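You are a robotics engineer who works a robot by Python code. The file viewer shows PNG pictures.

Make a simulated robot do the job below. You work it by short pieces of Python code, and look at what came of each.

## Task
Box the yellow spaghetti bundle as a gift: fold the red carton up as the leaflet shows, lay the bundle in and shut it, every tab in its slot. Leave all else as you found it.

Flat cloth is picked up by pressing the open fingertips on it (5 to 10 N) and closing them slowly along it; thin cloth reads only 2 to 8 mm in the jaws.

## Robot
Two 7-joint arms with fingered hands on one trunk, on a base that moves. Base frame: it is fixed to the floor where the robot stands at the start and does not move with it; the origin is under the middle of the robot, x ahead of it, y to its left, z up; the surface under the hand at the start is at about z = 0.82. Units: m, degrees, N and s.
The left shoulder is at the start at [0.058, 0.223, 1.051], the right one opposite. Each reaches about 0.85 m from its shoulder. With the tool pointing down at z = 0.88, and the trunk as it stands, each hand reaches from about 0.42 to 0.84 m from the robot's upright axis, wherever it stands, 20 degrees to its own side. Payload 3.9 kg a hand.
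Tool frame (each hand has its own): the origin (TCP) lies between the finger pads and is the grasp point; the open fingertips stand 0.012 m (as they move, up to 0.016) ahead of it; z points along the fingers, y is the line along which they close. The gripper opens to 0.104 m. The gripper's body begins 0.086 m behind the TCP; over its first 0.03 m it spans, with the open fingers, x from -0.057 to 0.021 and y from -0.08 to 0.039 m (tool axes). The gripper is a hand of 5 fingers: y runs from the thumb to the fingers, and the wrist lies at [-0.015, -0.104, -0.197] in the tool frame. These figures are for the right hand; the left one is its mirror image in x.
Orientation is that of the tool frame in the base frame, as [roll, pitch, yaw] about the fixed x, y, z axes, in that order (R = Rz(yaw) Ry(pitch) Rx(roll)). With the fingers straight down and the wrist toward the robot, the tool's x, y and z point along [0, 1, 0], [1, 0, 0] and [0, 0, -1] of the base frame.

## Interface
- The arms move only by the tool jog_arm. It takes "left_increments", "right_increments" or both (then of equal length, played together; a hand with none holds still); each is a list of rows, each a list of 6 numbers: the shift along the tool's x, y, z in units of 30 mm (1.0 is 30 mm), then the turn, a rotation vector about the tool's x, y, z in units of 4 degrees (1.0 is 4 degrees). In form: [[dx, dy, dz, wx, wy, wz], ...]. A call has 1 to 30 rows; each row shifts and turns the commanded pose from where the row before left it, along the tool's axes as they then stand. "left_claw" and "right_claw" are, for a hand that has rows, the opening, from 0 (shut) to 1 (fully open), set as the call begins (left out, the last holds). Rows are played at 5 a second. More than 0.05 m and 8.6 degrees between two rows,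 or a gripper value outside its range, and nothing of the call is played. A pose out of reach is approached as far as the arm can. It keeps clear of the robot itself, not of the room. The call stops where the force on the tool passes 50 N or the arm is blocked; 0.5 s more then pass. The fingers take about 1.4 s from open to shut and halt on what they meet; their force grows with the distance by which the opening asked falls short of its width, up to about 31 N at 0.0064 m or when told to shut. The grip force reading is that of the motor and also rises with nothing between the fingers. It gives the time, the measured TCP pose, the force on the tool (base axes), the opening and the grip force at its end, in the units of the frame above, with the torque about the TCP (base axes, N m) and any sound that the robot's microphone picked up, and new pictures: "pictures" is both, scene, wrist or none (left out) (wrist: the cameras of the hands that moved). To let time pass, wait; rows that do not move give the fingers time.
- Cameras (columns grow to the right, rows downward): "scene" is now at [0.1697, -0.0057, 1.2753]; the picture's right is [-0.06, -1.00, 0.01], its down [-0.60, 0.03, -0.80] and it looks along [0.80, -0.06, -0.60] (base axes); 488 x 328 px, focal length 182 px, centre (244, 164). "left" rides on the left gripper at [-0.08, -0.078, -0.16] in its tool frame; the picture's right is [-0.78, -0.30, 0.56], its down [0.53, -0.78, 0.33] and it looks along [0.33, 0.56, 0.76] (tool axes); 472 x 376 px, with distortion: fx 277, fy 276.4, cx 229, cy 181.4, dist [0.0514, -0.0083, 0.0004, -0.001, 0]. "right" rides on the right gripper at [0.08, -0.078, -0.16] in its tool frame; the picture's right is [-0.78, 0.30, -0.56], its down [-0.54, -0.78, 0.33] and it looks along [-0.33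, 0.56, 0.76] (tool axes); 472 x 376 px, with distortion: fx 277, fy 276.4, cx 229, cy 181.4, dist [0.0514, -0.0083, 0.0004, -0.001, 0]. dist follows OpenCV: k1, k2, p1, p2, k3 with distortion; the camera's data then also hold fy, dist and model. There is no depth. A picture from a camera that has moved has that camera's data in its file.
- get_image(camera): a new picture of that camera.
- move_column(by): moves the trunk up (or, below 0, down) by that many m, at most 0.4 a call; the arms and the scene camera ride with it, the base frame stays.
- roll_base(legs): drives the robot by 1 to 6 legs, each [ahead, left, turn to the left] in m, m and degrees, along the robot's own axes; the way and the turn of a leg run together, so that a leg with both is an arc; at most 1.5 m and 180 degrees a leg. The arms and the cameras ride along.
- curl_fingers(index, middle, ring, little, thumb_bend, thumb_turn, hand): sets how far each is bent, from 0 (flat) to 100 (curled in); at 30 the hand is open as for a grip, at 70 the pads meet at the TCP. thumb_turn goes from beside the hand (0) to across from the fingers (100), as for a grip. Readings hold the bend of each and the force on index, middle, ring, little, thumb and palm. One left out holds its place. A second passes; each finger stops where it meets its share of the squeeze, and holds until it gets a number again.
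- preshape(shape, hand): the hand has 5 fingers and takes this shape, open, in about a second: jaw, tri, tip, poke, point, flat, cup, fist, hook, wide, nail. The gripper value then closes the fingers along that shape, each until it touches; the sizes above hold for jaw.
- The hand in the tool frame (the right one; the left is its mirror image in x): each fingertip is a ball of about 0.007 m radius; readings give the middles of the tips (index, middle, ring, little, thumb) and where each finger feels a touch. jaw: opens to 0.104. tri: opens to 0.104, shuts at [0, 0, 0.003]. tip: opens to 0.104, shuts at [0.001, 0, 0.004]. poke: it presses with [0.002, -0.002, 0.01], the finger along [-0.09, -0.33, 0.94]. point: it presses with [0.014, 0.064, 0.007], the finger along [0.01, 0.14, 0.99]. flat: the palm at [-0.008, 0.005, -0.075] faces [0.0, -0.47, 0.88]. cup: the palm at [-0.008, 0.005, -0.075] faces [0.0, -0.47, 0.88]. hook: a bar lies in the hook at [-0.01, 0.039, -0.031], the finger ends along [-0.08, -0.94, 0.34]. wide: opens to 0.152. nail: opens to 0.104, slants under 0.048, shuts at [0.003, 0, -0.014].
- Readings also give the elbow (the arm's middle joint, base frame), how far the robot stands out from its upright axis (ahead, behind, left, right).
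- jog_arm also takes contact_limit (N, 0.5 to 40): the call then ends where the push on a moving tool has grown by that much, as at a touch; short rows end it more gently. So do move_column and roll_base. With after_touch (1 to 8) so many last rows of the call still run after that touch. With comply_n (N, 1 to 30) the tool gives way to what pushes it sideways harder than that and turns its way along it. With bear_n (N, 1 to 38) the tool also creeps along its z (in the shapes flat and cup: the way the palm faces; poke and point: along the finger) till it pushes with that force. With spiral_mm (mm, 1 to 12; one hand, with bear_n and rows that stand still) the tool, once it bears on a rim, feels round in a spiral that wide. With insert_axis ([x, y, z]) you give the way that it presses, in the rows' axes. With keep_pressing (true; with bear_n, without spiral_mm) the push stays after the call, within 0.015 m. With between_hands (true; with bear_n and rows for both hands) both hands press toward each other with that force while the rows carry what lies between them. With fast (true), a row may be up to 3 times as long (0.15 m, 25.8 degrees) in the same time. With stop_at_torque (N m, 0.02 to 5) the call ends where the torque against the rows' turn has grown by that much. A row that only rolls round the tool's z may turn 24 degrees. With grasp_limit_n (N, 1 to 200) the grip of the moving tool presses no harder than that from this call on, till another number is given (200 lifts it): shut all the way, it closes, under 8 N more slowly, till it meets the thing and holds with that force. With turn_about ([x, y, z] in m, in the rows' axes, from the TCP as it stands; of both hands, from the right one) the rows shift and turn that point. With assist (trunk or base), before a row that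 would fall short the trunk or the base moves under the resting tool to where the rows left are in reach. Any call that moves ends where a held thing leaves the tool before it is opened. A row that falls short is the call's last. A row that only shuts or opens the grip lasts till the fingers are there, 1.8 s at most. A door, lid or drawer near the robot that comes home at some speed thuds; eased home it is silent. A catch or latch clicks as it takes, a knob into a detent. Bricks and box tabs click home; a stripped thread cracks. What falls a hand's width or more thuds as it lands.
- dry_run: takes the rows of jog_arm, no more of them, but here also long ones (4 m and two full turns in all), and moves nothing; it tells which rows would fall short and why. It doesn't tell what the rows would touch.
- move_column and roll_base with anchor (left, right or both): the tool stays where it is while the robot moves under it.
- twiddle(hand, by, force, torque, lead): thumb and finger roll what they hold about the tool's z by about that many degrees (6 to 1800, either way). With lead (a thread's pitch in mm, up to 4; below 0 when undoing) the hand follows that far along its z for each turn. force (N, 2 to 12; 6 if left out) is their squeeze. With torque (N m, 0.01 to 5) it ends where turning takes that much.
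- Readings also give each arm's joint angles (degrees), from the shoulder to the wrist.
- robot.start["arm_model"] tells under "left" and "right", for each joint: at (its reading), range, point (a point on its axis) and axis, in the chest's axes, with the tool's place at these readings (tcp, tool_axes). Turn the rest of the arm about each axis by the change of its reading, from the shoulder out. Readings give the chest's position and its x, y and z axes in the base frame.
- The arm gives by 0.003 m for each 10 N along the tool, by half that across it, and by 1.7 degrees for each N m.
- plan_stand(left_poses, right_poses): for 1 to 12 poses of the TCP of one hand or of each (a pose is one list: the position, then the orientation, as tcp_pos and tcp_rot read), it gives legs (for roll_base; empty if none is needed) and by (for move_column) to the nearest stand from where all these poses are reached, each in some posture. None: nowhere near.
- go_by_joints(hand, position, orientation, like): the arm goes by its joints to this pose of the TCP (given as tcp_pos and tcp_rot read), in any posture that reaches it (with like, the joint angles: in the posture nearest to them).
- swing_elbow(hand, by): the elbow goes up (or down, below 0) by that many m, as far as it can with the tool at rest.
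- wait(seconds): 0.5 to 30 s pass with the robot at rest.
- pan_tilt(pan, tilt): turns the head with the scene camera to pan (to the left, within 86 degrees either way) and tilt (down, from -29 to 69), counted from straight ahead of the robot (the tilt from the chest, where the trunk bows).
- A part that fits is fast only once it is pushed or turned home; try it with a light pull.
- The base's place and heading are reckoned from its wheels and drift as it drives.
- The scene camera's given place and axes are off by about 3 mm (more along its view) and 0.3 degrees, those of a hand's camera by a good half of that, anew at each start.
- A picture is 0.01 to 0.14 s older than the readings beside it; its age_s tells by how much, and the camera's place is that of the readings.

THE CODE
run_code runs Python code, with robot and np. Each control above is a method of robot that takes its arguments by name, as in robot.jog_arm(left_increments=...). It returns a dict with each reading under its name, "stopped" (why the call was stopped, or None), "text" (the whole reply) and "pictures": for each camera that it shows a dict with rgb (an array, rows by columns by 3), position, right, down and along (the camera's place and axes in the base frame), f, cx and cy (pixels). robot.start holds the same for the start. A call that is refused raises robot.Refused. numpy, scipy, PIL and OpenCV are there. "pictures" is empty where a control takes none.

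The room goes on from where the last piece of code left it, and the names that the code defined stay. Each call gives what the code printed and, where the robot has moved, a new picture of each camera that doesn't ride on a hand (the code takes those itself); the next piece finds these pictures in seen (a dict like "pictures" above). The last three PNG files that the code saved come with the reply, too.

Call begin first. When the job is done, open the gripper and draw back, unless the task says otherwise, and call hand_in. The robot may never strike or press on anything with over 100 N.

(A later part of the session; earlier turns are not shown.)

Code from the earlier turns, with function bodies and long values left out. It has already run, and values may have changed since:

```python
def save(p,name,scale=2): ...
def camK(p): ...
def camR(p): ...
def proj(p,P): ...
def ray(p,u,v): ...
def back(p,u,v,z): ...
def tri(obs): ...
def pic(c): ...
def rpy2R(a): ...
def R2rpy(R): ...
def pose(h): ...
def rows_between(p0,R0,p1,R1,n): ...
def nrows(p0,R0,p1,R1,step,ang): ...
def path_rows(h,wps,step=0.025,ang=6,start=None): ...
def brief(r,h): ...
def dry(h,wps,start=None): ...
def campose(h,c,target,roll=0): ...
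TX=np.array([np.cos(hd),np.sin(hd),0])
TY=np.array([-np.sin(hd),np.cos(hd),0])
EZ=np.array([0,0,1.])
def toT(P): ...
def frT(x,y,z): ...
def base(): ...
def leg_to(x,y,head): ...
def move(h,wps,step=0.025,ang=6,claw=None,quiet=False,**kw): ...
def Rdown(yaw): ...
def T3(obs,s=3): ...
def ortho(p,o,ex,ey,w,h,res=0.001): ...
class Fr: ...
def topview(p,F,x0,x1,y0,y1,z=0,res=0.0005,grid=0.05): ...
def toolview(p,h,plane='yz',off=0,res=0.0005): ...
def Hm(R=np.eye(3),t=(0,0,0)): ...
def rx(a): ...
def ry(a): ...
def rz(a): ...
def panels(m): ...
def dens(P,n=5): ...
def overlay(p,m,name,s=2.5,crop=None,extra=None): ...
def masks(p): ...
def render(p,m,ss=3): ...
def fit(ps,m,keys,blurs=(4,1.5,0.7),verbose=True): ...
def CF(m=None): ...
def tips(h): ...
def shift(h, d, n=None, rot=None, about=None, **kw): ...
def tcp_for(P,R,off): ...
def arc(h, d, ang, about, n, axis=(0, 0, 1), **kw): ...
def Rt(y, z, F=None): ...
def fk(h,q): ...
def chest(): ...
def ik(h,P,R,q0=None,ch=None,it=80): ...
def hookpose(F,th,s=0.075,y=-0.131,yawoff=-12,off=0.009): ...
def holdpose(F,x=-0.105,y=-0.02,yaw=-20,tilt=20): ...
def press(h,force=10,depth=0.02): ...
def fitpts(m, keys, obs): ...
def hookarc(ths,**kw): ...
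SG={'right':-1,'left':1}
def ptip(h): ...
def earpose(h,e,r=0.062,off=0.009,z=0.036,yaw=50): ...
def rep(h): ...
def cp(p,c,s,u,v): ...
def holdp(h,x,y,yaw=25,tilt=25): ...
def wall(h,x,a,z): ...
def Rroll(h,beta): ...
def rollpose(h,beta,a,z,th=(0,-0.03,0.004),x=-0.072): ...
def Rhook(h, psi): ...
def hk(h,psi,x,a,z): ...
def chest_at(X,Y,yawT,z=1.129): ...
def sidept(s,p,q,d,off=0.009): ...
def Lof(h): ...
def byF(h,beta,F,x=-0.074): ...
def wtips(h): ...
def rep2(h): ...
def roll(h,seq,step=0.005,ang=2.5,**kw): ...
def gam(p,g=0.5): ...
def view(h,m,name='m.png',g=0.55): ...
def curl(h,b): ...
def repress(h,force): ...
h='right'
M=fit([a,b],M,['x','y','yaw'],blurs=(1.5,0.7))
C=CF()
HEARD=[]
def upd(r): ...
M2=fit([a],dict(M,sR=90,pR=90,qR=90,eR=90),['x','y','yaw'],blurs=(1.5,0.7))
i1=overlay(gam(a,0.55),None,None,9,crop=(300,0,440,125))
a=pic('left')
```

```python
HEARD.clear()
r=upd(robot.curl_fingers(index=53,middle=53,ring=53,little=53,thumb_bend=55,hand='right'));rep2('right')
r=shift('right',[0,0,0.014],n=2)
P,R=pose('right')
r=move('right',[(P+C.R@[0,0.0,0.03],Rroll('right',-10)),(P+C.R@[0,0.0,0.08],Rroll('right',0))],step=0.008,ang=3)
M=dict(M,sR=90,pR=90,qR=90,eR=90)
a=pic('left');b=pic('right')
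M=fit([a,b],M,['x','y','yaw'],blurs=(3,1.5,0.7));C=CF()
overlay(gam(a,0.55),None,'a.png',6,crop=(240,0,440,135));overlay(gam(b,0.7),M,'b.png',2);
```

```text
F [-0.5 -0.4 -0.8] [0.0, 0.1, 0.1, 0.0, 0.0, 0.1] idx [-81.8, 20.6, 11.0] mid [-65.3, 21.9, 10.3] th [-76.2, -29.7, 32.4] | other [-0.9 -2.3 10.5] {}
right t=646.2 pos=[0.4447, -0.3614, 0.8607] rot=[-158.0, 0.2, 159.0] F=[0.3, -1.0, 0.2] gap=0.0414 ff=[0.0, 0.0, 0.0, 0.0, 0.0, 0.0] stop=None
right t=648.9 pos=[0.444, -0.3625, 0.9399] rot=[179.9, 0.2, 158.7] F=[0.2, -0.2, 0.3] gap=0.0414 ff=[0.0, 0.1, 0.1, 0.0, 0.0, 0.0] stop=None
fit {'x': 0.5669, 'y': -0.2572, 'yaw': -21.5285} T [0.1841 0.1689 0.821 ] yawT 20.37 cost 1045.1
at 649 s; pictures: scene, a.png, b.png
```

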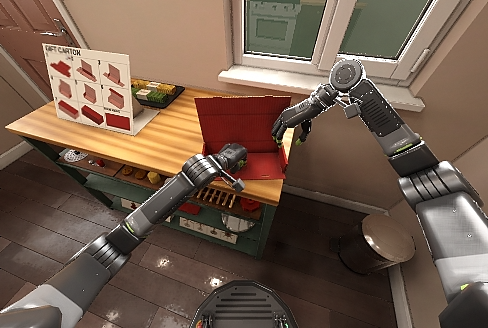

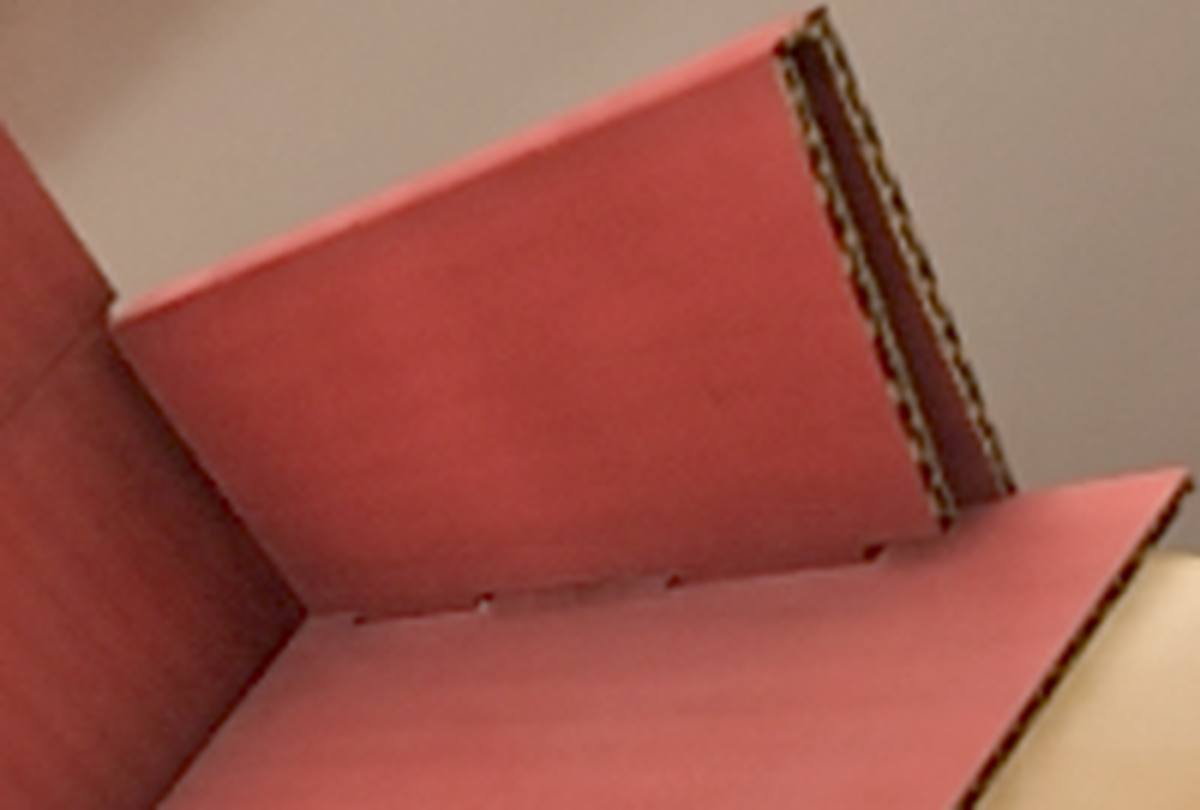

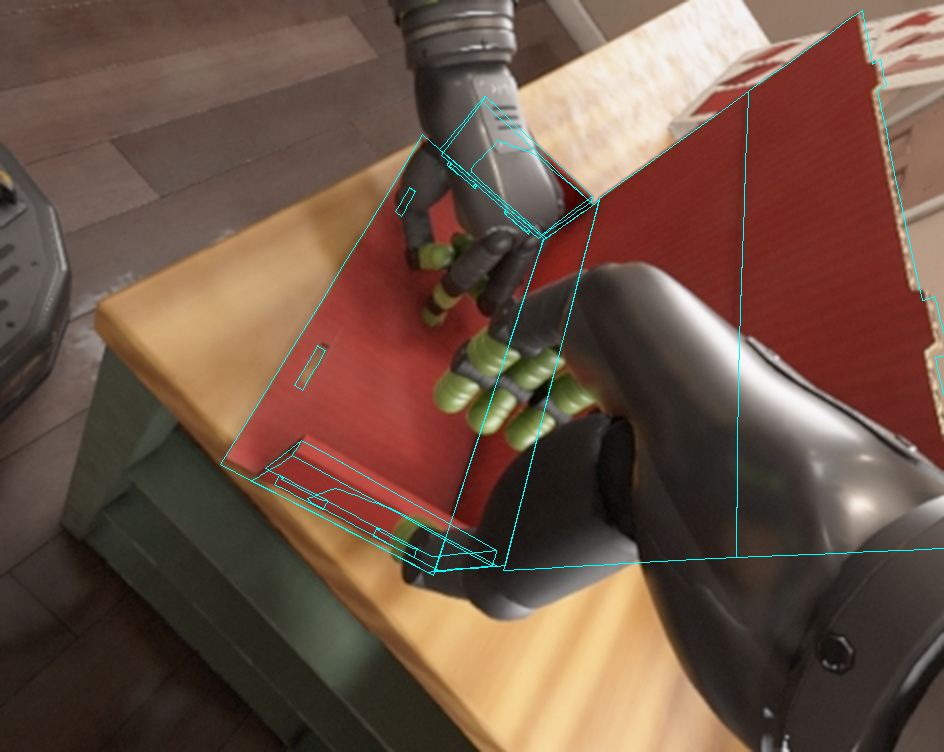

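```python
r=shift('left',[0,0,0.03])
r=move('left',[(C.w(-0.17,0.06,0.15),None),(frT(-0.03,0.47,1.03),Rdown(-41.9-25))])
upd(robot.preshape(shape='jaw',hand='right'))
upd(robot.jog_arm(right_increments=[[0]*6]*2,right_claw=0.35))
a=pic('left');b=pic('right');M=fit([a,b],M,['x','y','yaw'],blurs=(3,1.5,0.7));C=CF()
Rg=Rroll('right',0)
r=move('right',[(wall('right',-0.076,0.0037,0.09),Rg),(wall('right',-0.076,0.0037,0.040),Rg)],step=0.01,contact_limit=4)
r=upd(robot.jog_arm(right_increments=[[0]*6]*2,right_claw=0.0,grasp_limit_n=7));print(brief(r,'right'));print(wtips('right'))
Ft=Fr(frT(0.19,0.235,0.821),-41.9+2)
P0=pose('right')[0];P1=Ft.w(C.l(P0))
r=arc('right',P1-P0,Ft.yaw-C.yaw,P0,14,contact_limit=6)
a=pic('left');b=pic('right')
M=fit([a,b],dict(M,x=Ft.o[0],y=Ft.o[1],yaw=Ft.yaw),['x','y','yaw'],blurs=(6,3,1.5,0.7));C=CF()
overlay(gam(a,0.8),M,'a.png',2)
```

```text
left t=650.0 pos=[0.5075, -0.2276, 0.8525] rot=[156.9, -0.3, 33.3] F=[-0.4, 0.0, -0.3] gap=0.0 ff=[0.0, 0.0, 0.0, 0.1, 0.0, 0.0] stop=None
left t=654.6 pos=[0.6092, 0.1126, 1.0274] rot=[179.7, 0.3, 23.0] F=[-0.2, 0.3, -0.5] gap=0.0 ff=[0.1, 0.1, 0.0, 0.0, 0.1, 0.0] stop=None
fit {'x': 0.5689, 'y': -0.254, 'yaw': -21.7111} T [0.1835 0.1727 0.821 ] yawT 20.19 cost 1067.7
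right t=661.9 pos=[0.4457, -0.3566, 0.8617] rot=[-179.9, 0.0, 158.3] F=[0.2, 0.1, 0.0] gap=0.0381 ff=[0.1, 0.0, 0.1, 0.0, 0.1, 0.1] stop=None
right t=664.0 pos=[0.4454, -0.3566, 0.8617] rot=[-179.9, 0.0, 158.4] F=[0.7, 0.0, 0.3] gap=0.0047 ff=[2.7, 2.6, 0.8, 0.6, 6.3, 0.1] stop=None
[[-82.9, 8.5, 36.2], [-65.4, 7.5, 36.2], [-48.8, 7.6, 40.9], [-33.6, 6.9, 52.7], [-77.3, -12.5, 37.8]]
right t=667.9 pos=[0.4666, -0.2695, 0.8609] rot=[179.9, -0.4, 140.3] F=[-0.6, 0.3, -0.4] gap=0.0055 ff=[2.8, 3.5, 0.2, 0.1, 6.9, 0.1] stop=None
fit {'x': 0.6184, 'y': -0.2289, 'yaw': -45.6932} T [0.2036 0.2245 0.821 ] yawT -3.79 cost 951.3
at 668 s; pictures: scene, a.png
```

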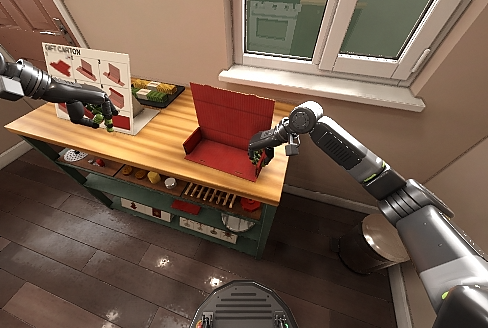

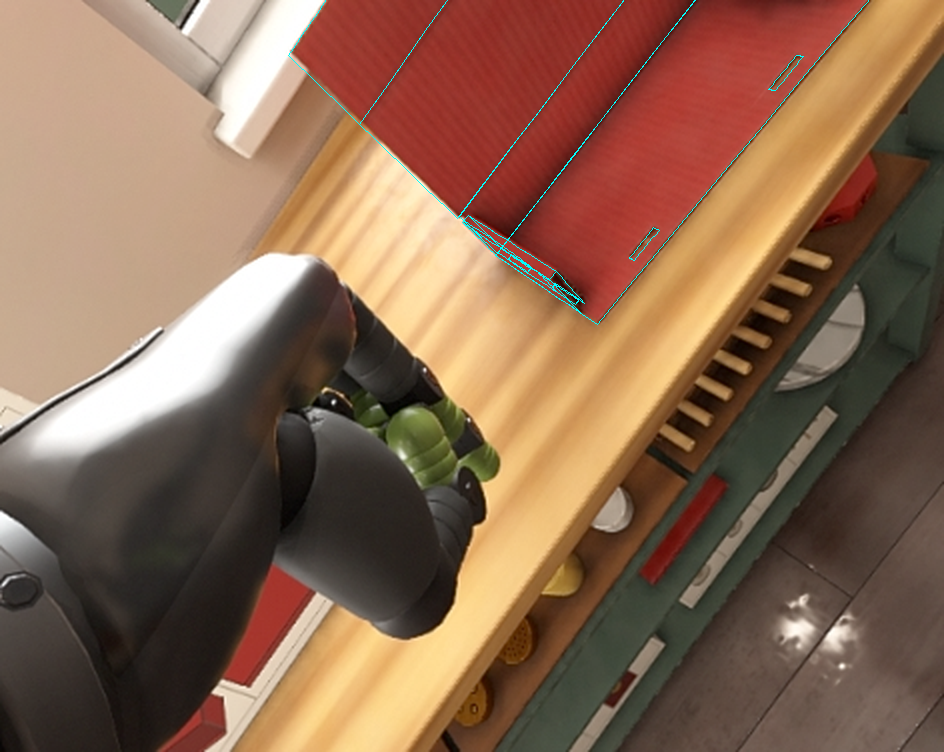

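```python
r=upd(robot.jog_arm(right_increments=[[0]*6]*3,right_claw=0.35))
r=shift('right',[0,0,0.06])
r=move('right',[(C.w(-0.17,-0.16,0.15),None),(frT(-0.02,0.02,1.05),Rdown(-41.9+30))])
r=move('left',[(frT(-0.06,0.44,1.08),Rdown(-41.9-10))])
r=upd(robot.move_column(by=0.10));print(r['chest position'],r['trunk travel left (down, up)'],r['stands out'])
t=frT(-0.50,0.15,0)
l,turn=leg_to(t[0],t[1],-41.9+10)
r=upd(robot.roll_base(legs=[[l[0],l[1],0],[0,0,turn]],contact_limit=10));print(r['stopped'],base(),toT([*base()[:2],0]))
print(toT(r['left_tcp_pos']),toT(r['right_tcp_pos']),toT(r['left_elbow']))
s=upd(robot.pan_tilt(pan=10,tilt=35))['pictures']['scene'];overlay(s,None,'s.png',5,crop=(80,90,330,260));
```

```text
right t=671.6 pos=[0.4659, -0.2695, 0.9209] rot=[179.8, -0.3, 140.3] F=[0.1, -0.7, 0.2] gap=0.0362 ff=[0.0, 0.0, 0.0, 0.0, 0.0, 0.0] stop=None
right t=675.3 pos=[0.3161, -0.2306, 1.0503] rot=[179.8, 0.2, 78.0] F=[-0.4, 0.4, 0.1] gap=0.0362 ff=[0.0, 0.0, 0.0, 0.0, 0.0, 0.0] stop=None
left t=676.5 pos=[0.5659, 0.107, 1.0803] rot=[179.6, -0.2, 38.5] F=[-0.4, 0.3, -0.5] gap=0.0 ff=[0.1, 0.0, 0.0, 0.0, 0.0, 0.0] stop=None
[-0.0075, -0.0053, 1.2273] [-0.342, 0.05] [0.508, 0.341, 0.573, 0.454]
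None [  0.0451   0.1915 -31.7   ] [-0.5039  0.1545  0.    ]
[-0.1133  0.5605  1.1804] [-0.1336  0.1422  1.1497] [-0.4098  0.6749  1.1588]
at 686 s; pictures: scene, s.png
```

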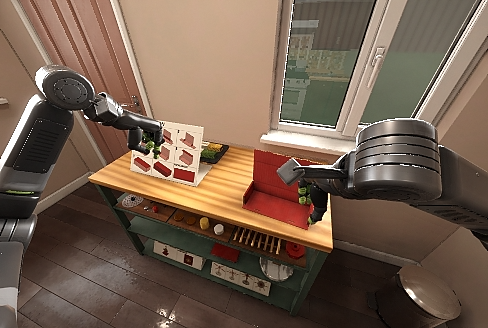

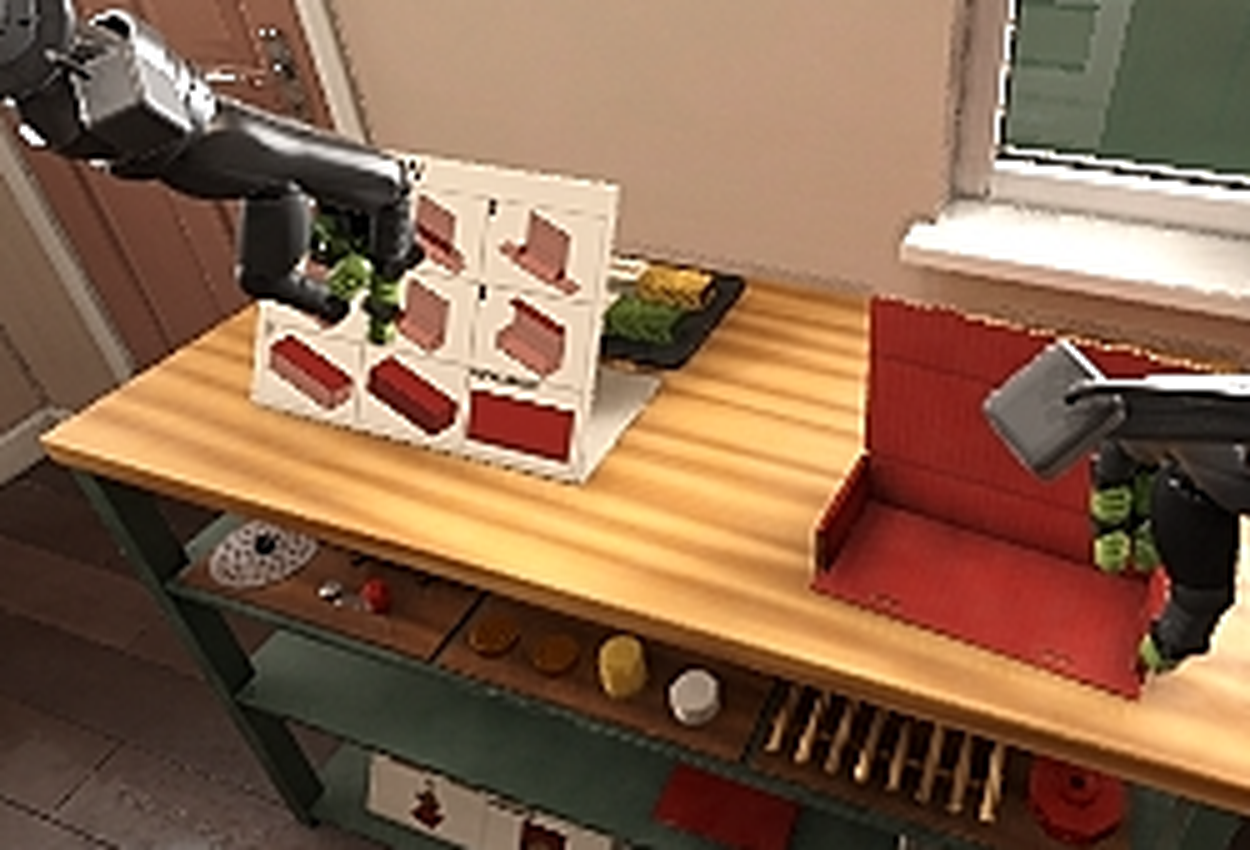

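```python
upd(robot.preshape(shape='fist',hand='right'))
r=move('left',[(frT(-0.16,0.58,1.20),None)])
t=frT(-0.36,0.50,0)
l,turn=leg_to(t[0],t[1],-41.9+10)
r=upd(robot.roll_base(legs=[[l[0],l[1],0]],contact_limit=10));print(r['stopped'],base(),toT([*base()[:2],0]))
print(toT(r['left_tcp_pos']),toT(r['right_tcp_pos']),toT(r['left_elbow']),toT(r['right_elbow']))
s=upd(robot.pan_tilt(pan=5,tilt=35))['pictures']['scene'];overlay(s,None,'s.png',5,crop=(130,70,380,240));
for roll_ in (-30,0,30):
    p,R=campose('right',frT(0.20,0.48,1.18),frT(0.52,0.62,0.84),roll_)
    print(roll_,toT(p),'wrist',toT(p+R@[-0.015,-0.104,-0.197]));print(dry('right',[(p,R)]).split('\n')[0])
```

```text
left t=689.0 pos=[0.5847, 0.2779, 1.1988] rot=[179.7, -0.1, 30.0] F=[0.0, 0.2, -0.5] gap=0.0 ff=[0.0, 0.0, 0.0, 0.0, 0.0, 0.0] stop=None
None [  0.3834   0.3509 -31.8   ] [-0.3586  0.499   0.    ]
[-0.0158  0.9248  1.1994] [0.01   0.4888 1.151 ] [-0.3063  1.035   1.1743] [0.0056 0.175  1.2132]
-30 [0.3109 0.5129 1.0228] wrist [0.23   0.3792 1.1823]
every row is in reach
0 [0.3018 0.5288 1.0208] wrist [0.1902 0.381  1.1456]
every row is in reach
30 [0.2992 0.5464 1.0256] wrist [0.1511 0.4086 1.1202]
every row is in reach
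at 698 s; pictures: scene, s.png
```

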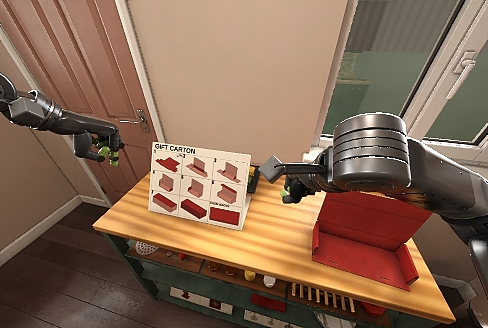

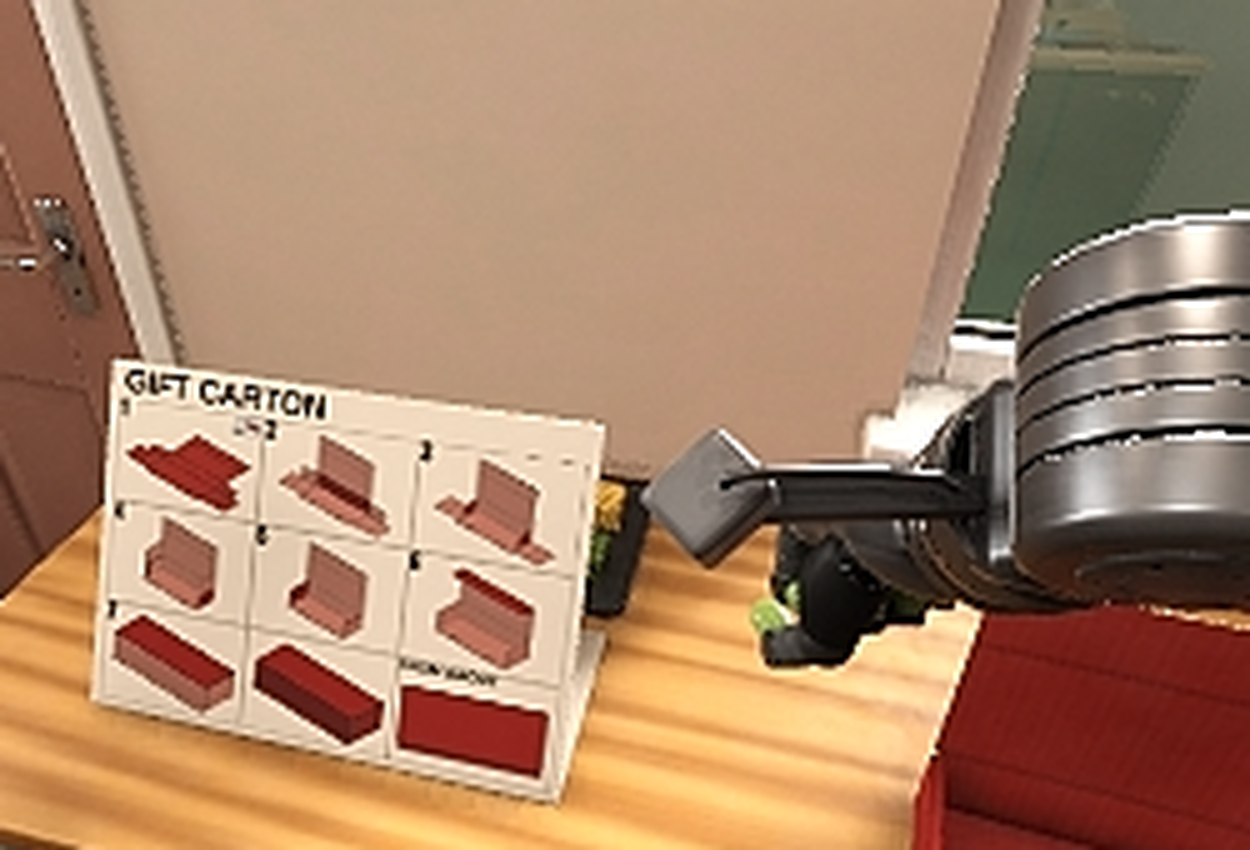

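```python
p,R=campose('right',frT(0.22,0.49,1.24),frT(0.53,0.62,0.84),0)
print(toT(p),'wrist',toT(p+R@[-0.015,-0.104,-0.197]));print(dry('right',[(p,R)]).split('\n')[0])
r=move('right',[(p,R)]);print(toT(r['right_elbow']))
B1=pic('right');overlay(B1,None,'a.png',3)
p,R=campose('right',frT(0.30,0.58,1.32),frT(0.53,0.64,0.84),10)
print(toT(p),'wrist',toT(p+R@[-0.015,-0.104,-0.197]));print(dry('right',[(p,R)]).split('\n')[0])
```

```text
[0.3074 0.5308 1.0704] wrist [0.2058 0.39   1.2106]
every row is in reach
right t=701.4 pos=[0.9007, -0.0717, 1.0702] rot=[174.5, -36.6, 56.9] F=[-0.5, 0.4, 0.3] gap=0.0 ff=[0.1, 0.0, 0.0, 0.0, 0.1, 0.0] stop=None
[-0.0053  0.1892  1.1244]
[0.3503 0.6034 1.1329] wrist [0.2513 0.4895 1.2974]
every row is in reach
at 701 s; pictures: scene, a.png
```

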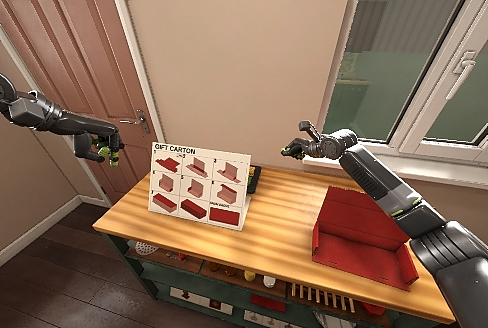

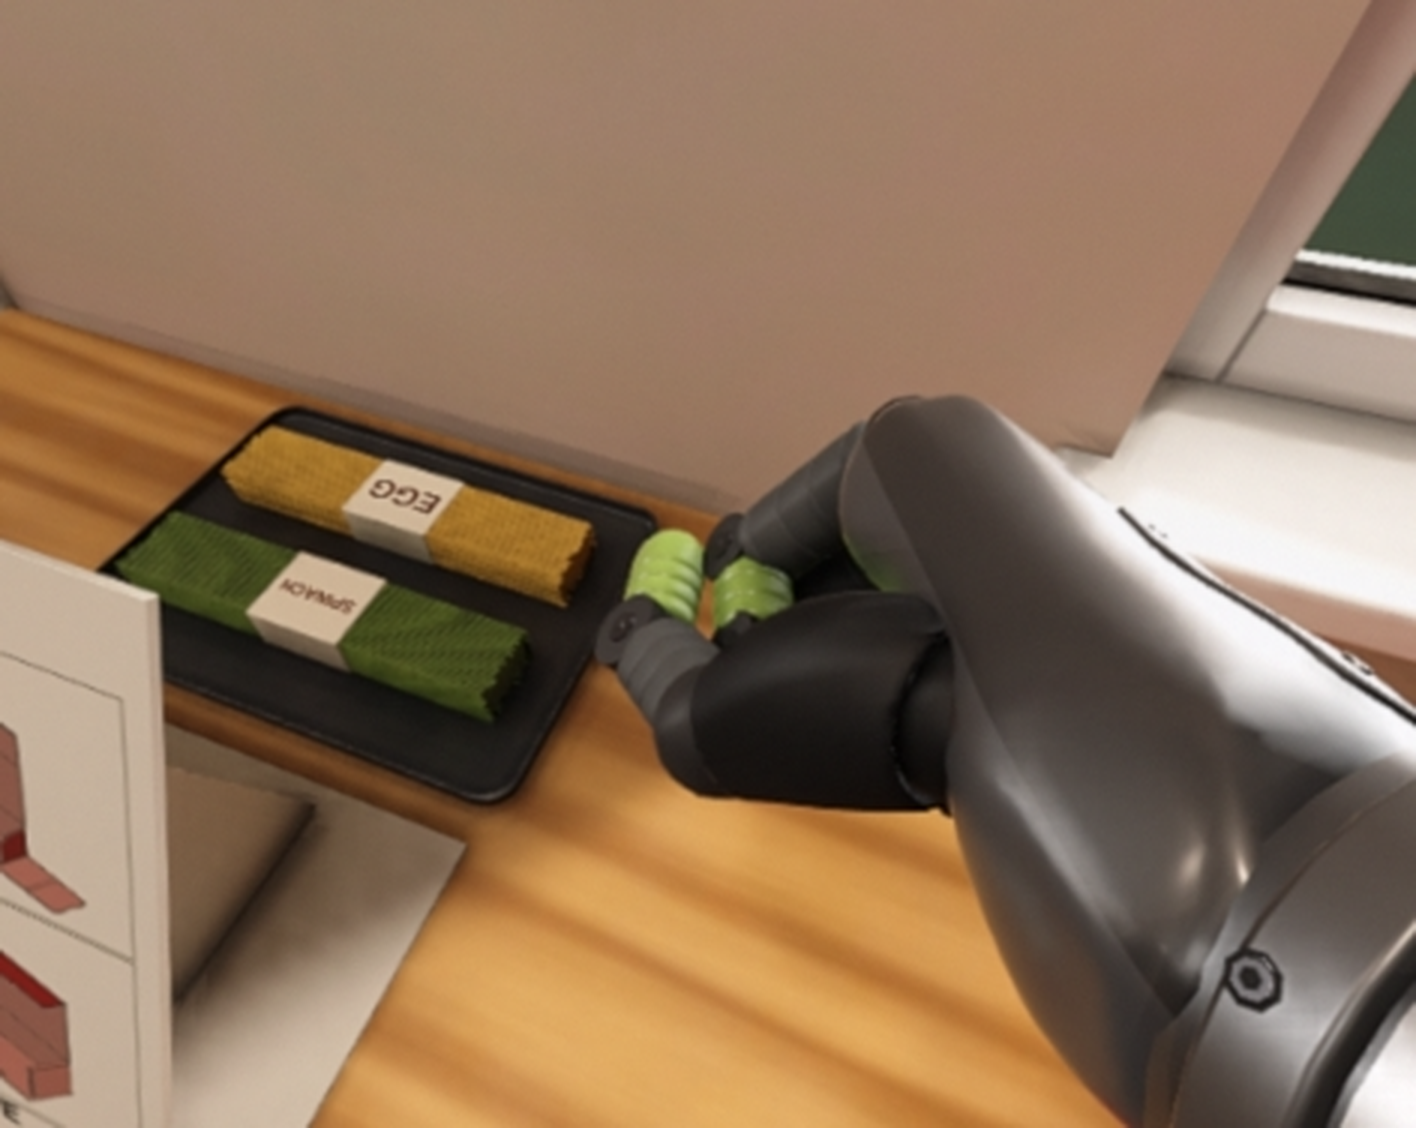

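```python
p,R=campose('right',frT(0.31,0.66,1.35),frT(0.52,0.68,0.84),0)
print(toT(p),'wrist',toT(p+R@[-0.015,-0.104,-0.197]));print(dry('right',[(pose('right')[0]+[0,0,0.08],None),(p,R)]).split('\n')[0])
r=move('right',[(pose('right')[0]+[0,0,0.09],None),(p,R)]);print(toT(r['right_elbow']))
B2=pic('right');overlay(B2,None,'a.png',3);
```

```text
[0.3501 0.6677 1.1592] wrist [0.2602 0.5681 1.3376]
right hand would fall short: row 3 (row 3: the arm is stretched; short by 0.009 m and 2.0 degrees; no clear posture reaches the last pose from here; it does with the base 0.1 m ahead and 0.0 to the left; it does with the tool turned by [17.0, -24.0, -7.0] degrees about the base axes; with assist the robot looks for a place from which the rows are in reach)
right t=704.1 pos=[1.0143, -0.0025, 1.1623] rot=[-166.1, -31.7, 29.7] F=[0.4, -0.1, 1.4] gap=0.0 ff=[0.1, 0.0, 0.0, 0.0, 0.0, 0.0] stop=None
[-0.0188  0.4241  1.2836]
at 704 s; pictures: scene, a.png
```

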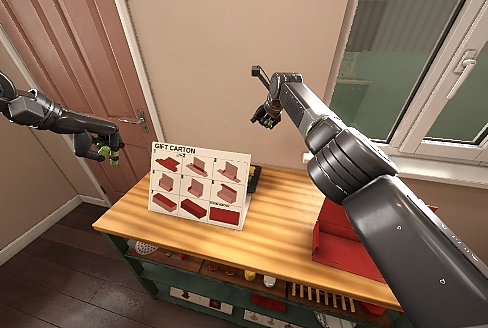

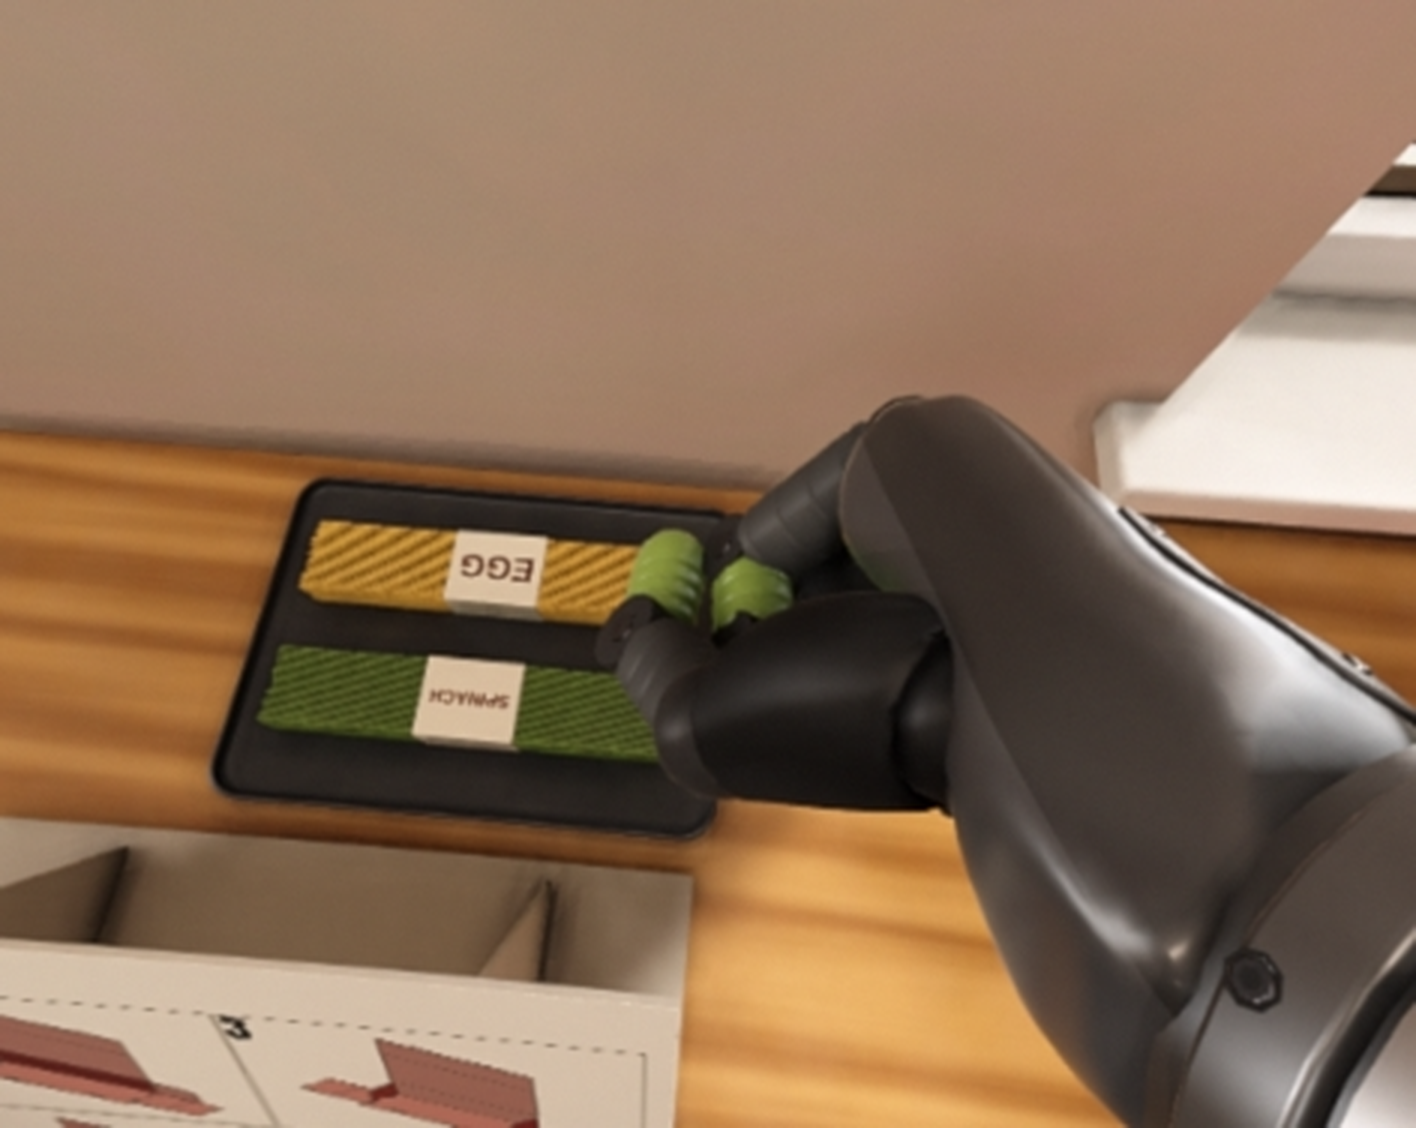

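```python
pts={'Y far L':[(B1,384,459),(B2,459,530)],'Y far R':[(B1,464,481),(B2,548,535)],'Y near L':[(B1,342,510),(B2,444,599)],'Y near R':[(B1,425,535),(B2,537,606)],'Y near R bot':[(B1,431,561),(B2,540,619)],
'Y end L far':[(B1,272,427),(B2,321,520)],'Y end L near':[(B1,222,470),(B2,300,586)],
'G far L':[(B1,301,549),(B2,428,655)],'G far R':[(B1,387,580),(B2,526,662)],'G near L':[(B1,246,613),(B2,413,738)],'G near R':[(B1,335,647),(B2,516,746)],
'leaf TR':[(B1,156,596),(B2,683,1000)],'leaf foot':[(B1,466,844),(B2,693,877)],'tray FR':[(B1,497,800),(B2,705,833)]}
BP={}
for n,o in pts.items():
    X,e=T3(o);BP[n]=X;print(n,toT(X),e)
zt=BP['Y near R'][2]
print('end R',toT(back(B1,595/3,527/3,zt)),toT(back(B1,562/3,578/3,zt)))
for u,v in ((0,430),(350,460),(750,490),(1416,533)): print('back edge',toT(back(B2,u/3,v/3,0.82)))
print('sill',toT(back(B2,1105/3,490/3,0.93)),toT(back(B2,1102/3,405/3,0.93)))
```

```text
Y far L [0.5114 0.8268 0.8539] [[0.4, -0.2], [-0.3, 0.4]]
Y far R [0.5149 0.7683 0.8531] [[0.3, -0.2], [-0.2, 0.3]]
Y near L [0.4649 0.8264 0.8504] [[0.1, -0.1], [-0.1, 0.1]]
Y near R [0.4667 0.7664 0.8512] [[-0.0, 0.0], [-0.0, 0.0]]
Y near R bot [0.4664 0.7691 0.8248] [[0.0, -0.0], [-0.1, 0.1]]
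Y end L far [0.5115 0.9205 0.8483] [[0.1, -0.1], [-0.1, 0.2]]
Y end L near [0.4637 0.9189 0.8507] [[0.1, -0.0], [-0.1, 0.1]]
G far L [0.4275 0.8265 0.8529] [[-0.1, 0.0], [0.0, -0.0]]
G far R [0.4295 0.7668 0.8507] [[0.3, -0.2], [-0.3, 0.3]]
G near L [0.3772 0.8224 0.8541] [[-0.2, 0.1], [0.1, -0.1]]
G near R [0.378  0.7617 0.8549] [[0.4, -0.2], [-0.3, 0.3]]
leaf TR [0.2808 0.6482 1.0817] [[0.5, -0.2], [-0.2, 0.4]]
leaf foot [0.3208 0.6505 0.8215] [[-0.0, 0.0], [-0.0, 0.0]]
tray FR [0.345  0.6462 0.8265] [[0.1, -0.1], [-0.1, 0.2]]
end R [0.5131 0.6734 0.8512] [0.4695 0.6731 0.8512]
back edge [0.5684 1.1824 0.82  ]
back edge [0.5726 0.9289 0.82  ]
back edge [0.5802 0.6385 0.82  ]
back edge [0.5955 0.1912 0.82  ]
sill [0.5445 0.4435 0.93  ] [0.6009 0.4408 0.93  ]
at 704 s; pictures: none, as the robot has not moved
```

```python
r=move('right',[(frT(0.12,0.50,1.20),Rdown(-41.9+25))])
TF=Fr(frT(0,0,0),-41.9)
def rectdist(P,o,e1,e2):
    d=P-o;u=np.clip(d@e1/(e1@e1),0,1);v=np.clip(d@e2/(e2@e2),0,1)
    return np.linalg.norm(d-u[:,None]*e1-v[:,None]*e2,axis=1)
def obst():
    pn=panels(M);l0=pn['back'][0][0];l1=pn['back'][0][3];top=pn['flap'][0][1]
    return {'leaf':(frT(0.130,0.648,0.82),frT(0.281,0.648,1.082)-frT(0.130,0.648,0.82),0.44*TY),
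     'gus':(frT(0.2,0.715,0.82),0.11*TX,np.array([0,0,0.13])),
     'lid':(l0,l1-l0,top-pn['back'][0][0]),'table':(frT(0.01,0,0.82),0.58*TX,1.23*TY),'wall':(frT(0.59,0.45,0.8),1*TY,EZ*1),'sill':(frT(0.545,-0.5,0.93),0.95*TY,0.1*TX)}
def clearance(h,q,ch=None):
    cp,cR=ch or chest();p,R,pts,axs=fk(h,q);W=lambda x:cp+x@cR.T
    sh,el,wr=W(pts[1]),W(pts[3]),W(pts[5]);P=W(p);R=cR@R;s=-SG[h]
    seg=lambda a,b,n=12:a+np.linspace(0,1,n)[:,None]*(b-a)
    parts={'upper':(seg(sh,el),0.06),'fore':(seg(el,wr),0.05),'wrist':(np.array([wr+0.02*cR@axs[5],wr-0.02*cR@axs[5]]),0.05),'hand':(seg(wr,P+R@[-0.015*s,0.0,-0.1]),0.042),'cam':(seg(P+R@[0.08*s,-0.078,-0.16],P+R@[0,-0.07,-0.15],5),0.028)}
    out={}
    for n,o in obst().items():
        out[n]=min((round(float(rectdist(X,*o).min()-rad),3),k) for k,(X,rad) in parts.items())
    return out
def Rgr(al,ga):
    a,g=np.radians([al,ga]);return Rt([np.cos(a),0,np.sin(a)],[np.sin(a)*np.cos(g),np.sin(g),-np.cos(a)*np.cos(g)],TF)
for X,Y,yw,z in ((-0.35,0.55,35,1.129),(-0.35,0.60,45,1.129),(-0.35,0.55,35,1.056),(-0.35,0.55,50,1.129)):
    ch=chest_at(X,Y,yw,z);print('stand',X,Y,yw,z)
    for gy,al,ga in ((0.72,20,20),(0.745,15,20),(0.745,20,25),(0.77,15,25)):
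        q,e,el,mg=ik('right',frT(0.489,gy,0.842),Rgr(al,ga),ch=ch,q0=[70,40,-60,70,60,-60,30])
        c=clearance('right',q,ch);print('  ',gy,al,ga,q.round(0),round(e,4),toT(el).round(2),c['leaf'],c['lid'],c['table'])
```

```text
right t=707.2 pos=[0.7395, 0.0331, 1.1986] rot=[179.9, 0.1, 73.4] F=[0.2, -0.3, 0.1] gap=0.0 ff=[0.0, 0.1, 0.0, 0.0, 0.1, 0.0] stop=None
stand -0.35 0.55 35 1.129
   0.72 20 20 [ 67.  27. -51.  46.  16. -39.  69.] 0.0 [0.11 0.43 0.99] (0.025, 'fore') (0.068, 'upper') (0.063, 'hand')
   0.745 15 20 [ 73.  21. -54.  34.  25. -38.  63.] 0.0 [0.11 0.47 1.02] (0.004, 'fore') (0.092, 'upper') (0.066, 'hand')
   0.745 20 25 [ 67.  24. -49.  41.  17. -33.  69.] 0.0 [0.1  0.45 0.99] (0.019, 'fore') (0.081, 'upper') (0.059, 'hand')
   0.77 15 25 [ 74.  17. -52.  27.  27. -31.  61.] 0.0 [0.1  0.49 1.02] (-0.005, 'fore') (0.111, 'upper') (0.061, 'hand')
stand -0.35 0.6 45 1.129
   0.72 20 20 [ 48.  48. -34.  68.  17. -44.  69.] 0.0 [0.12 0.42 0.97] (0.029, 'fore') (0.05, 'upper') (0.063, 'hand')
   0.745 15 20 [ 55.  46. -40.  63.  24. -47.  66.] 0.0 [0.13 0.45 0.98] (0.016, 'fore') (0.057, 'upper') (0.066, 'hand')
   0.745 20 25 [ 48.  45. -32.  66.  17. -40.  68.] 0.0 [0.12 0.43 0.96] (0.027, 'fore') (0.059, 'upper') (0.059, 'hand')
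   0.77 15 25 [ 55.  43. -37.  60.  24. -42.  66.] 0.0 [0.13 0.46 0.98] (0.013, 'fore') (0.069, 'upper') (0.061, 'hand')
stand -0.35 0.55 35 1.056
   0.72 20 20 [ 73.  33. -50.  61.  20. -51.  67.] 0.0 [0.13 0.41 0.94] (0.035, 'fore') (0.033, 'upper') (0.055, 'upper')
   0.745 15 20 [ 79.  29. -53.  53.  27. -52.  64.] 0.0 [0.14 0.44 0.96] (0.021, 'fore') (0.049, 'upper') (0.066, 'hand')
   0.745 20 25 [ 72.  31. -47.  58.  20. -47.  67.] 0.0 [0.13 0.43 0.93] (0.033, 'fore') (0.044, 'upper') (0.049, 'upper')
   0.77 15 25 [ 78.  26. -51.  49.  27. -47.  64.] 0.0 [0.13 0.46 0.95] (0.018, 'fore') (0.062, 'upper') (0.061, 'hand')
stand -0.35 0.55 50 1.129
   0.72 20 20 [ 47.  48. -31.  68.  13. -47.  71.] 0.0 [0.13 0.41 0.97] (0.032, 'fore') (0.035, 'upper') (0.063, 'hand')
   0.745 15 20 [ 55.  46. -38.  61.  21. -49.  69.] 0.0 [0.14 0.44 0.98] (0.02, 'fore') (0.042, 'upper') (0.066, 'hand')
   0.745 20 25 [ 47.  45. -29.  65.  13. -42.  71.] 0.0 [0.13 0.42 0.96] (0.031, 'fore') (0.045, 'upper') (0.059, 'hand')
   0.77 15 25 [ 55.  43. -35.  58.  20. -44.  68.] 0.0 [0.14 0.45 0.98] (0.016, 'fore') (0.056, 'upper') (0.061, 'hand')
at 707 s; pictures: scene
```

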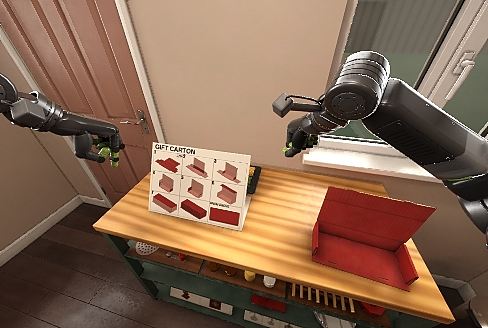

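```python
keys=[((0.40,0.60,1.05),20,20),((0.489,0.66,0.94),20,20),((0.489,0.715,0.842),20,20),((0.489,0.615,0.865),20,20),((0.47,0.64,1.14),20,20)]
for X,Y,yw,z in ((-0.35,0.55,35,1.129),(-0.35,0.62,35,1.129),(-0.35,0.62,45,1.129),(-0.35,0.68,45,1.129),(-0.35,0.62,45,1.2)):
    ch=chest_at(X,Y,yw,z);print('stand',X,Y,yw,z)
    for P,al,ga in keys:
        q,e,el,mg=ik('right',frT(*P),Rgr(al,ga),ch=ch,q0=[70,40,-60,70,60,-60,30])
        c=clearance('right',q,ch);print('  ',P,q[3].round(0),round(e,4),toT(el).round(2),c['leaf'],c['lid'],c['table'])
```

```text
stand -0.35 0.55 35 1.129
   (0.4, 0.6, 1.05) 96.0 0.0 [0.11 0.27 1.07] (0.083, 'cam') (0.031, 'fore') (0.186, 'upper')
   (0.489, 0.66, 0.94) 64.0 0.0 [0.12 0.36 1.02] (0.021, 'wrist') (0.018, 'fore') (0.145, 'upper')
   (0.489, 0.715, 0.842) 47.0 0.0 [0.11 0.43 0.99] (0.028, 'fore') (0.065, 'upper') (0.063, 'hand')
   (0.489, 0.615, 0.865) 65.0 0.0 [0.1  0.33 0.99] (0.075, 'cam') (0.0, 'fore') (0.086, 'hand')
   (0.47, 0.64, 1.14) 66.0 0.0 [0.14 0.36 1.12] (0.148, 'wrist') (0.047, 'upper') (0.245, 'upper')
stand -0.35 0.62 35 1.129
   (0.4, 0.6, 1.05) 99.0 0.0 [0.08 0.29 1.07] (0.083, 'cam') (0.045, 'fore') (0.189, 'upper')
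   (0.489, 0.66, 0.94) 71.0 0.0 [0.11 0.38 1.02] (0.02, 'wrist') (0.029, 'fore') (0.143, 'upper')
   (0.489, 0.715, 0.842) 59.0 0.0 [0.1  0.43 0.98] (0.028, 'fore') (0.072, 'upper') (0.063, 'hand')
   (0.489, 0.615, 0.865) 70.0 0.0 [0.09 0.35 0.99] (0.075, 'cam') (0.013, 'fore') (0.086, 'hand')
   (0.47, 0.64, 1.14) 73.0 0.0 [0.13 0.37 1.12] (0.149, 'wrist') (0.052, 'upper') (0.24, 'upper')
stand -0.35 0.62 45 1.129
   (0.4, 0.6, 1.05) 106.0 0.0 [0.08 0.27 1.14] (0.083, 'cam') (0.077, 'fore') (0.257, 'upper')
   (0.489, 0.66, 0.94) 81.0 0.0 [0.12 0.36 1.03] (0.021, 'wrist') (0.017, 'fore') (0.146, 'upper')
   (0.489, 0.715, 0.842) 71.0 0.0 [0.12 0.42 0.97] (0.032, 'fore') (0.052, 'upper') (0.063, 'hand')
   (0.489, 0.615, 0.865) 79.0 0.0 [0.1  0.33 1.01] (0.075, 'cam') (0.001, 'fore') (0.086, 'hand')
   (0.47, 0.64, 1.14) 82.0 0.0 [0.14 0.37 1.11] (0.149, 'wrist') (0.036, 'upper') (0.231, 'upper')
stand -0.35 0.68 45 1.129
   (0.4, 0.6, 1.05) 106.0 0.0 [0.03 0.3  1.22] (0.083, 'cam') (0.12, 'fore') (0.271, 'hand')
   (0.489, 0.66, 0.94) 83.0 0.0 [0.1  0.38 1.05] (0.021, 'wrist') (0.033, 'fore') (0.161, 'hand')
   (0.489, 0.715, 0.842) 75.0 0.0 [0.11 0.43 0.99] (0.028, 'fore') (0.066, 'upper') (0.063, 'hand')
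   (0.489, 0.615, 0.865) 79.0 0.0 [0.09 0.36 1.05] (0.075, 'cam') (0.017, 'fore') (0.086, 'hand')
   (0.47, 0.64, 1.14) 83.0 0.0 [0.12 0.39 1.11] (0.149, 'wrist') (0.053, 'upper') (0.229, 'upper')
stand -0.35 0.62 45 1.2
   (0.4, 0.6, 1.05) 104.0 0.0 [0.07 0.27 1.18] (0.083, 'cam') (0.092, 'fore') (0.271, 'hand')
   (0.489, 0.66, 0.94) 72.0 0.0 [0.11 0.37 1.07] (0.022, 'wrist') (0.032, 'fore') (0.161, 'hand')
   (0.489, 0.715, 0.842) 55.0 0.0 [0.1  0.45 1.02] (0.023, 'fore') (0.084, 'upper') (0.063, 'hand')
   (0.489, 0.615, 0.865) 66.0 0.0 [0.09 0.36 1.05] (0.075, 'cam') (0.018, 'fore') (0.086, 'hand')
   (0.47, 0.64, 1.14) 82.0 0.0 [0.12 0.35 1.15] (0.148, 'wrist') (0.077, 'upper') (0.274, 'upper')
at 707 s; pictures: none, as the robot has not moved
```

```python
upd(robot.preshape(shape='tri',hand='right'))
C=CF();Rg=Rt([0,1,0],[np.sin(np.radians(25)),0,-np.cos(np.radians(25))])
wps=[(wall('left',-0.16,0.0037,0.22),Rg),(wall('left',-0.10,0.0037,0.11),Rg)]
print(dry('right',wps+[(wall('left',-0.072,0.0037,0.04),Rg),(wall('left',-0.072,0.07,0.04),Rg)]))
r=move('right',wps,claw=0.4);print(clearance('right',r['right_joint angles']))
b=pic('right');s=pic('scene')
M=fit([b],M,['x','y','yaw'],blurs=(8,4,1.5,0.7));C=CF()
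overlay(gam(b,0.8),M,'b.png',2)
```

```text
every row is in reach
right fingertips at the last pose, as now bent (base frame): [[0.657, -0.084, 0.855], [0.666, -0.096, 0.862], [0.614, -0.131, 0.923], [0.618, -0.137, 0.934], [0.578, -0.168, 0.859]]
right t=712.2 pos=[0.6478, -0.0616, 0.9319] rot=[179.9, 25.2, 134.2] F=[-0.7, 0.0, 0.8] gap=0.0424 ff=[0.0, 0.0, 0.1, 0.1, 0.0, 0.1] stop=None
{'leaf': (0.272, 'hand'), 'gus': (0.331, 'hand'), 'lid': (0.092, 'hand'), 'table': (0.167, 'hand'), 'wall': (0.472, 'hand'), 'sill': (0.431, 'hand')}
fit {'x': 0.6257, 'y': -0.2256, 'yaw': -45.2153} T [0.2068 0.2318 0.821 ] yawT -3.32 cost 585.6
at 712 s; pictures: scene, b.png
```

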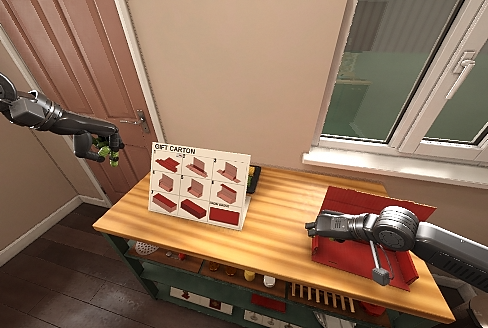

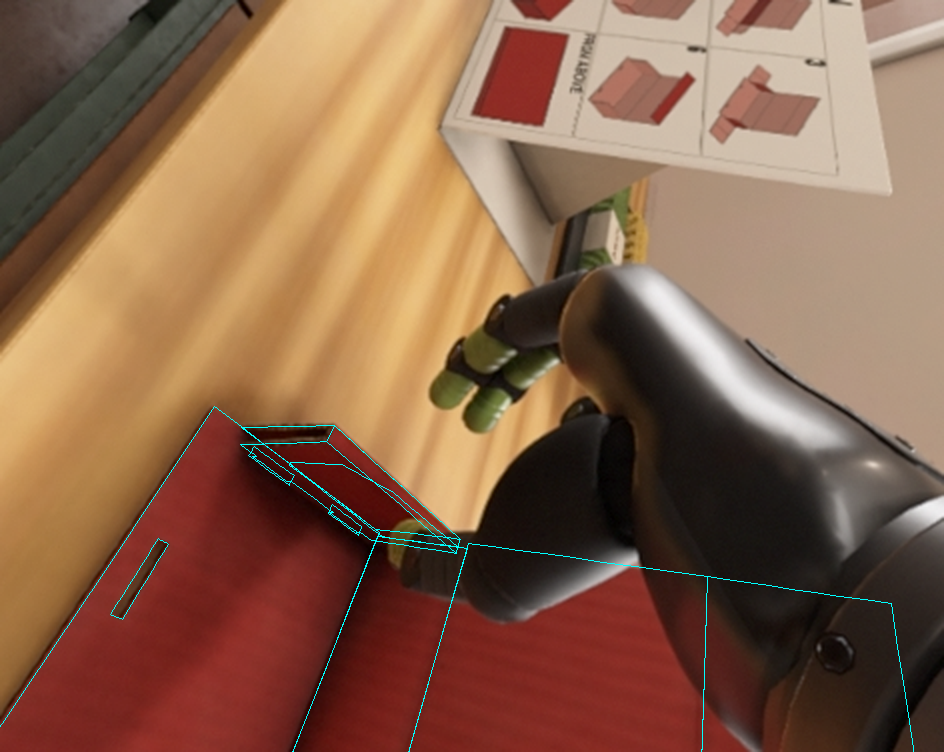

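```python
Rg=Rt([0,1,0],[np.sin(np.radians(25)),0,-np.cos(np.radians(25))])
r=move('right',[(wall('left',-0.08,0.0037,0.08),Rg),(wall('left',-0.064,0.0037,0.042),Rg)],step=0.01,contact_limit=4)
r=upd(robot.jog_arm(right_increments=[[0]*6]*2,right_claw=0.0,grasp_limit_n=7));print(brief(r,'right'))
r=shift('right',-0.066*TY,n=10,contact_limit=5)
r=upd(robot.jog_arm(right_increments=[[0]*6]*3,right_claw=0.4))
r=shift('right',C.R@[-0.03,0,0.075])
b=pic('right');s=pic('scene')
M=fit([b],dict(M,x=M['x']-0.066*TY[0],y=M['y']-0.066*TY[1]),['x','y','yaw'],blurs=(8,4,1.5,0.7));C=CF()
r=move('right',[(frT(0.05,0.36,1.08),None),(frT(0.02,0.45,1.16),Rdown(-41.9+35))])
```

```text
right t=715.8 pos=[0.679, -0.0816, 0.8646] rot=[-179.9, 25.2, 134.9] F=[0.5, 0.0, -0.1] gap=0.0424 ff=[0.0, 0.0, 0.1, 0.0, 0.1, 0.0] stop=None
right t=718.7 pos=[0.6803, -0.0793, 0.8636] rot=[180.0, 25.2, 134.8] F=[0.5, 0.4, -0.2] gap=0.0042 ff=[2.6, 5.0, 0.1, 0.0, 7.7, 0.0] stop=None
right t=721.8 pos=[0.6354, -0.1303, 0.8622] rot=[180.0, 25.2, 134.8] F=[0.6, 0.5, 2.2] gap=0.0038 ff=[3.1, 5.3, 0.0, 0.1, 7.6, 0.0] stop=None
right t=726.2 pos=[0.6147, -0.1064, 0.9381] rot=[180.0, 25.2, 134.8] F=[-0.4, 0.0, 1.2] gap=0.0386 ff=[0.0, 0.0, 0.0, 0.0, 0.0, 0.0] stop=None
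fit {'x': 0.5737, 'y': -0.273, 'yaw': -48.1074} T [0.1997 0.1618 0.821 ] yawT -6.21 cost 384.7
right t=730.8 pos=[0.6322, 0.0599, 1.1606] rot=[-179.7, -0.1, 83.2] F=[-0.4, 1.2, -0.8] gap=0.0386 ff=[0.1, 0.0, 0.0, 0.1, 0.1, 0.0] stop=None
at 731 s; pictures: scene
```

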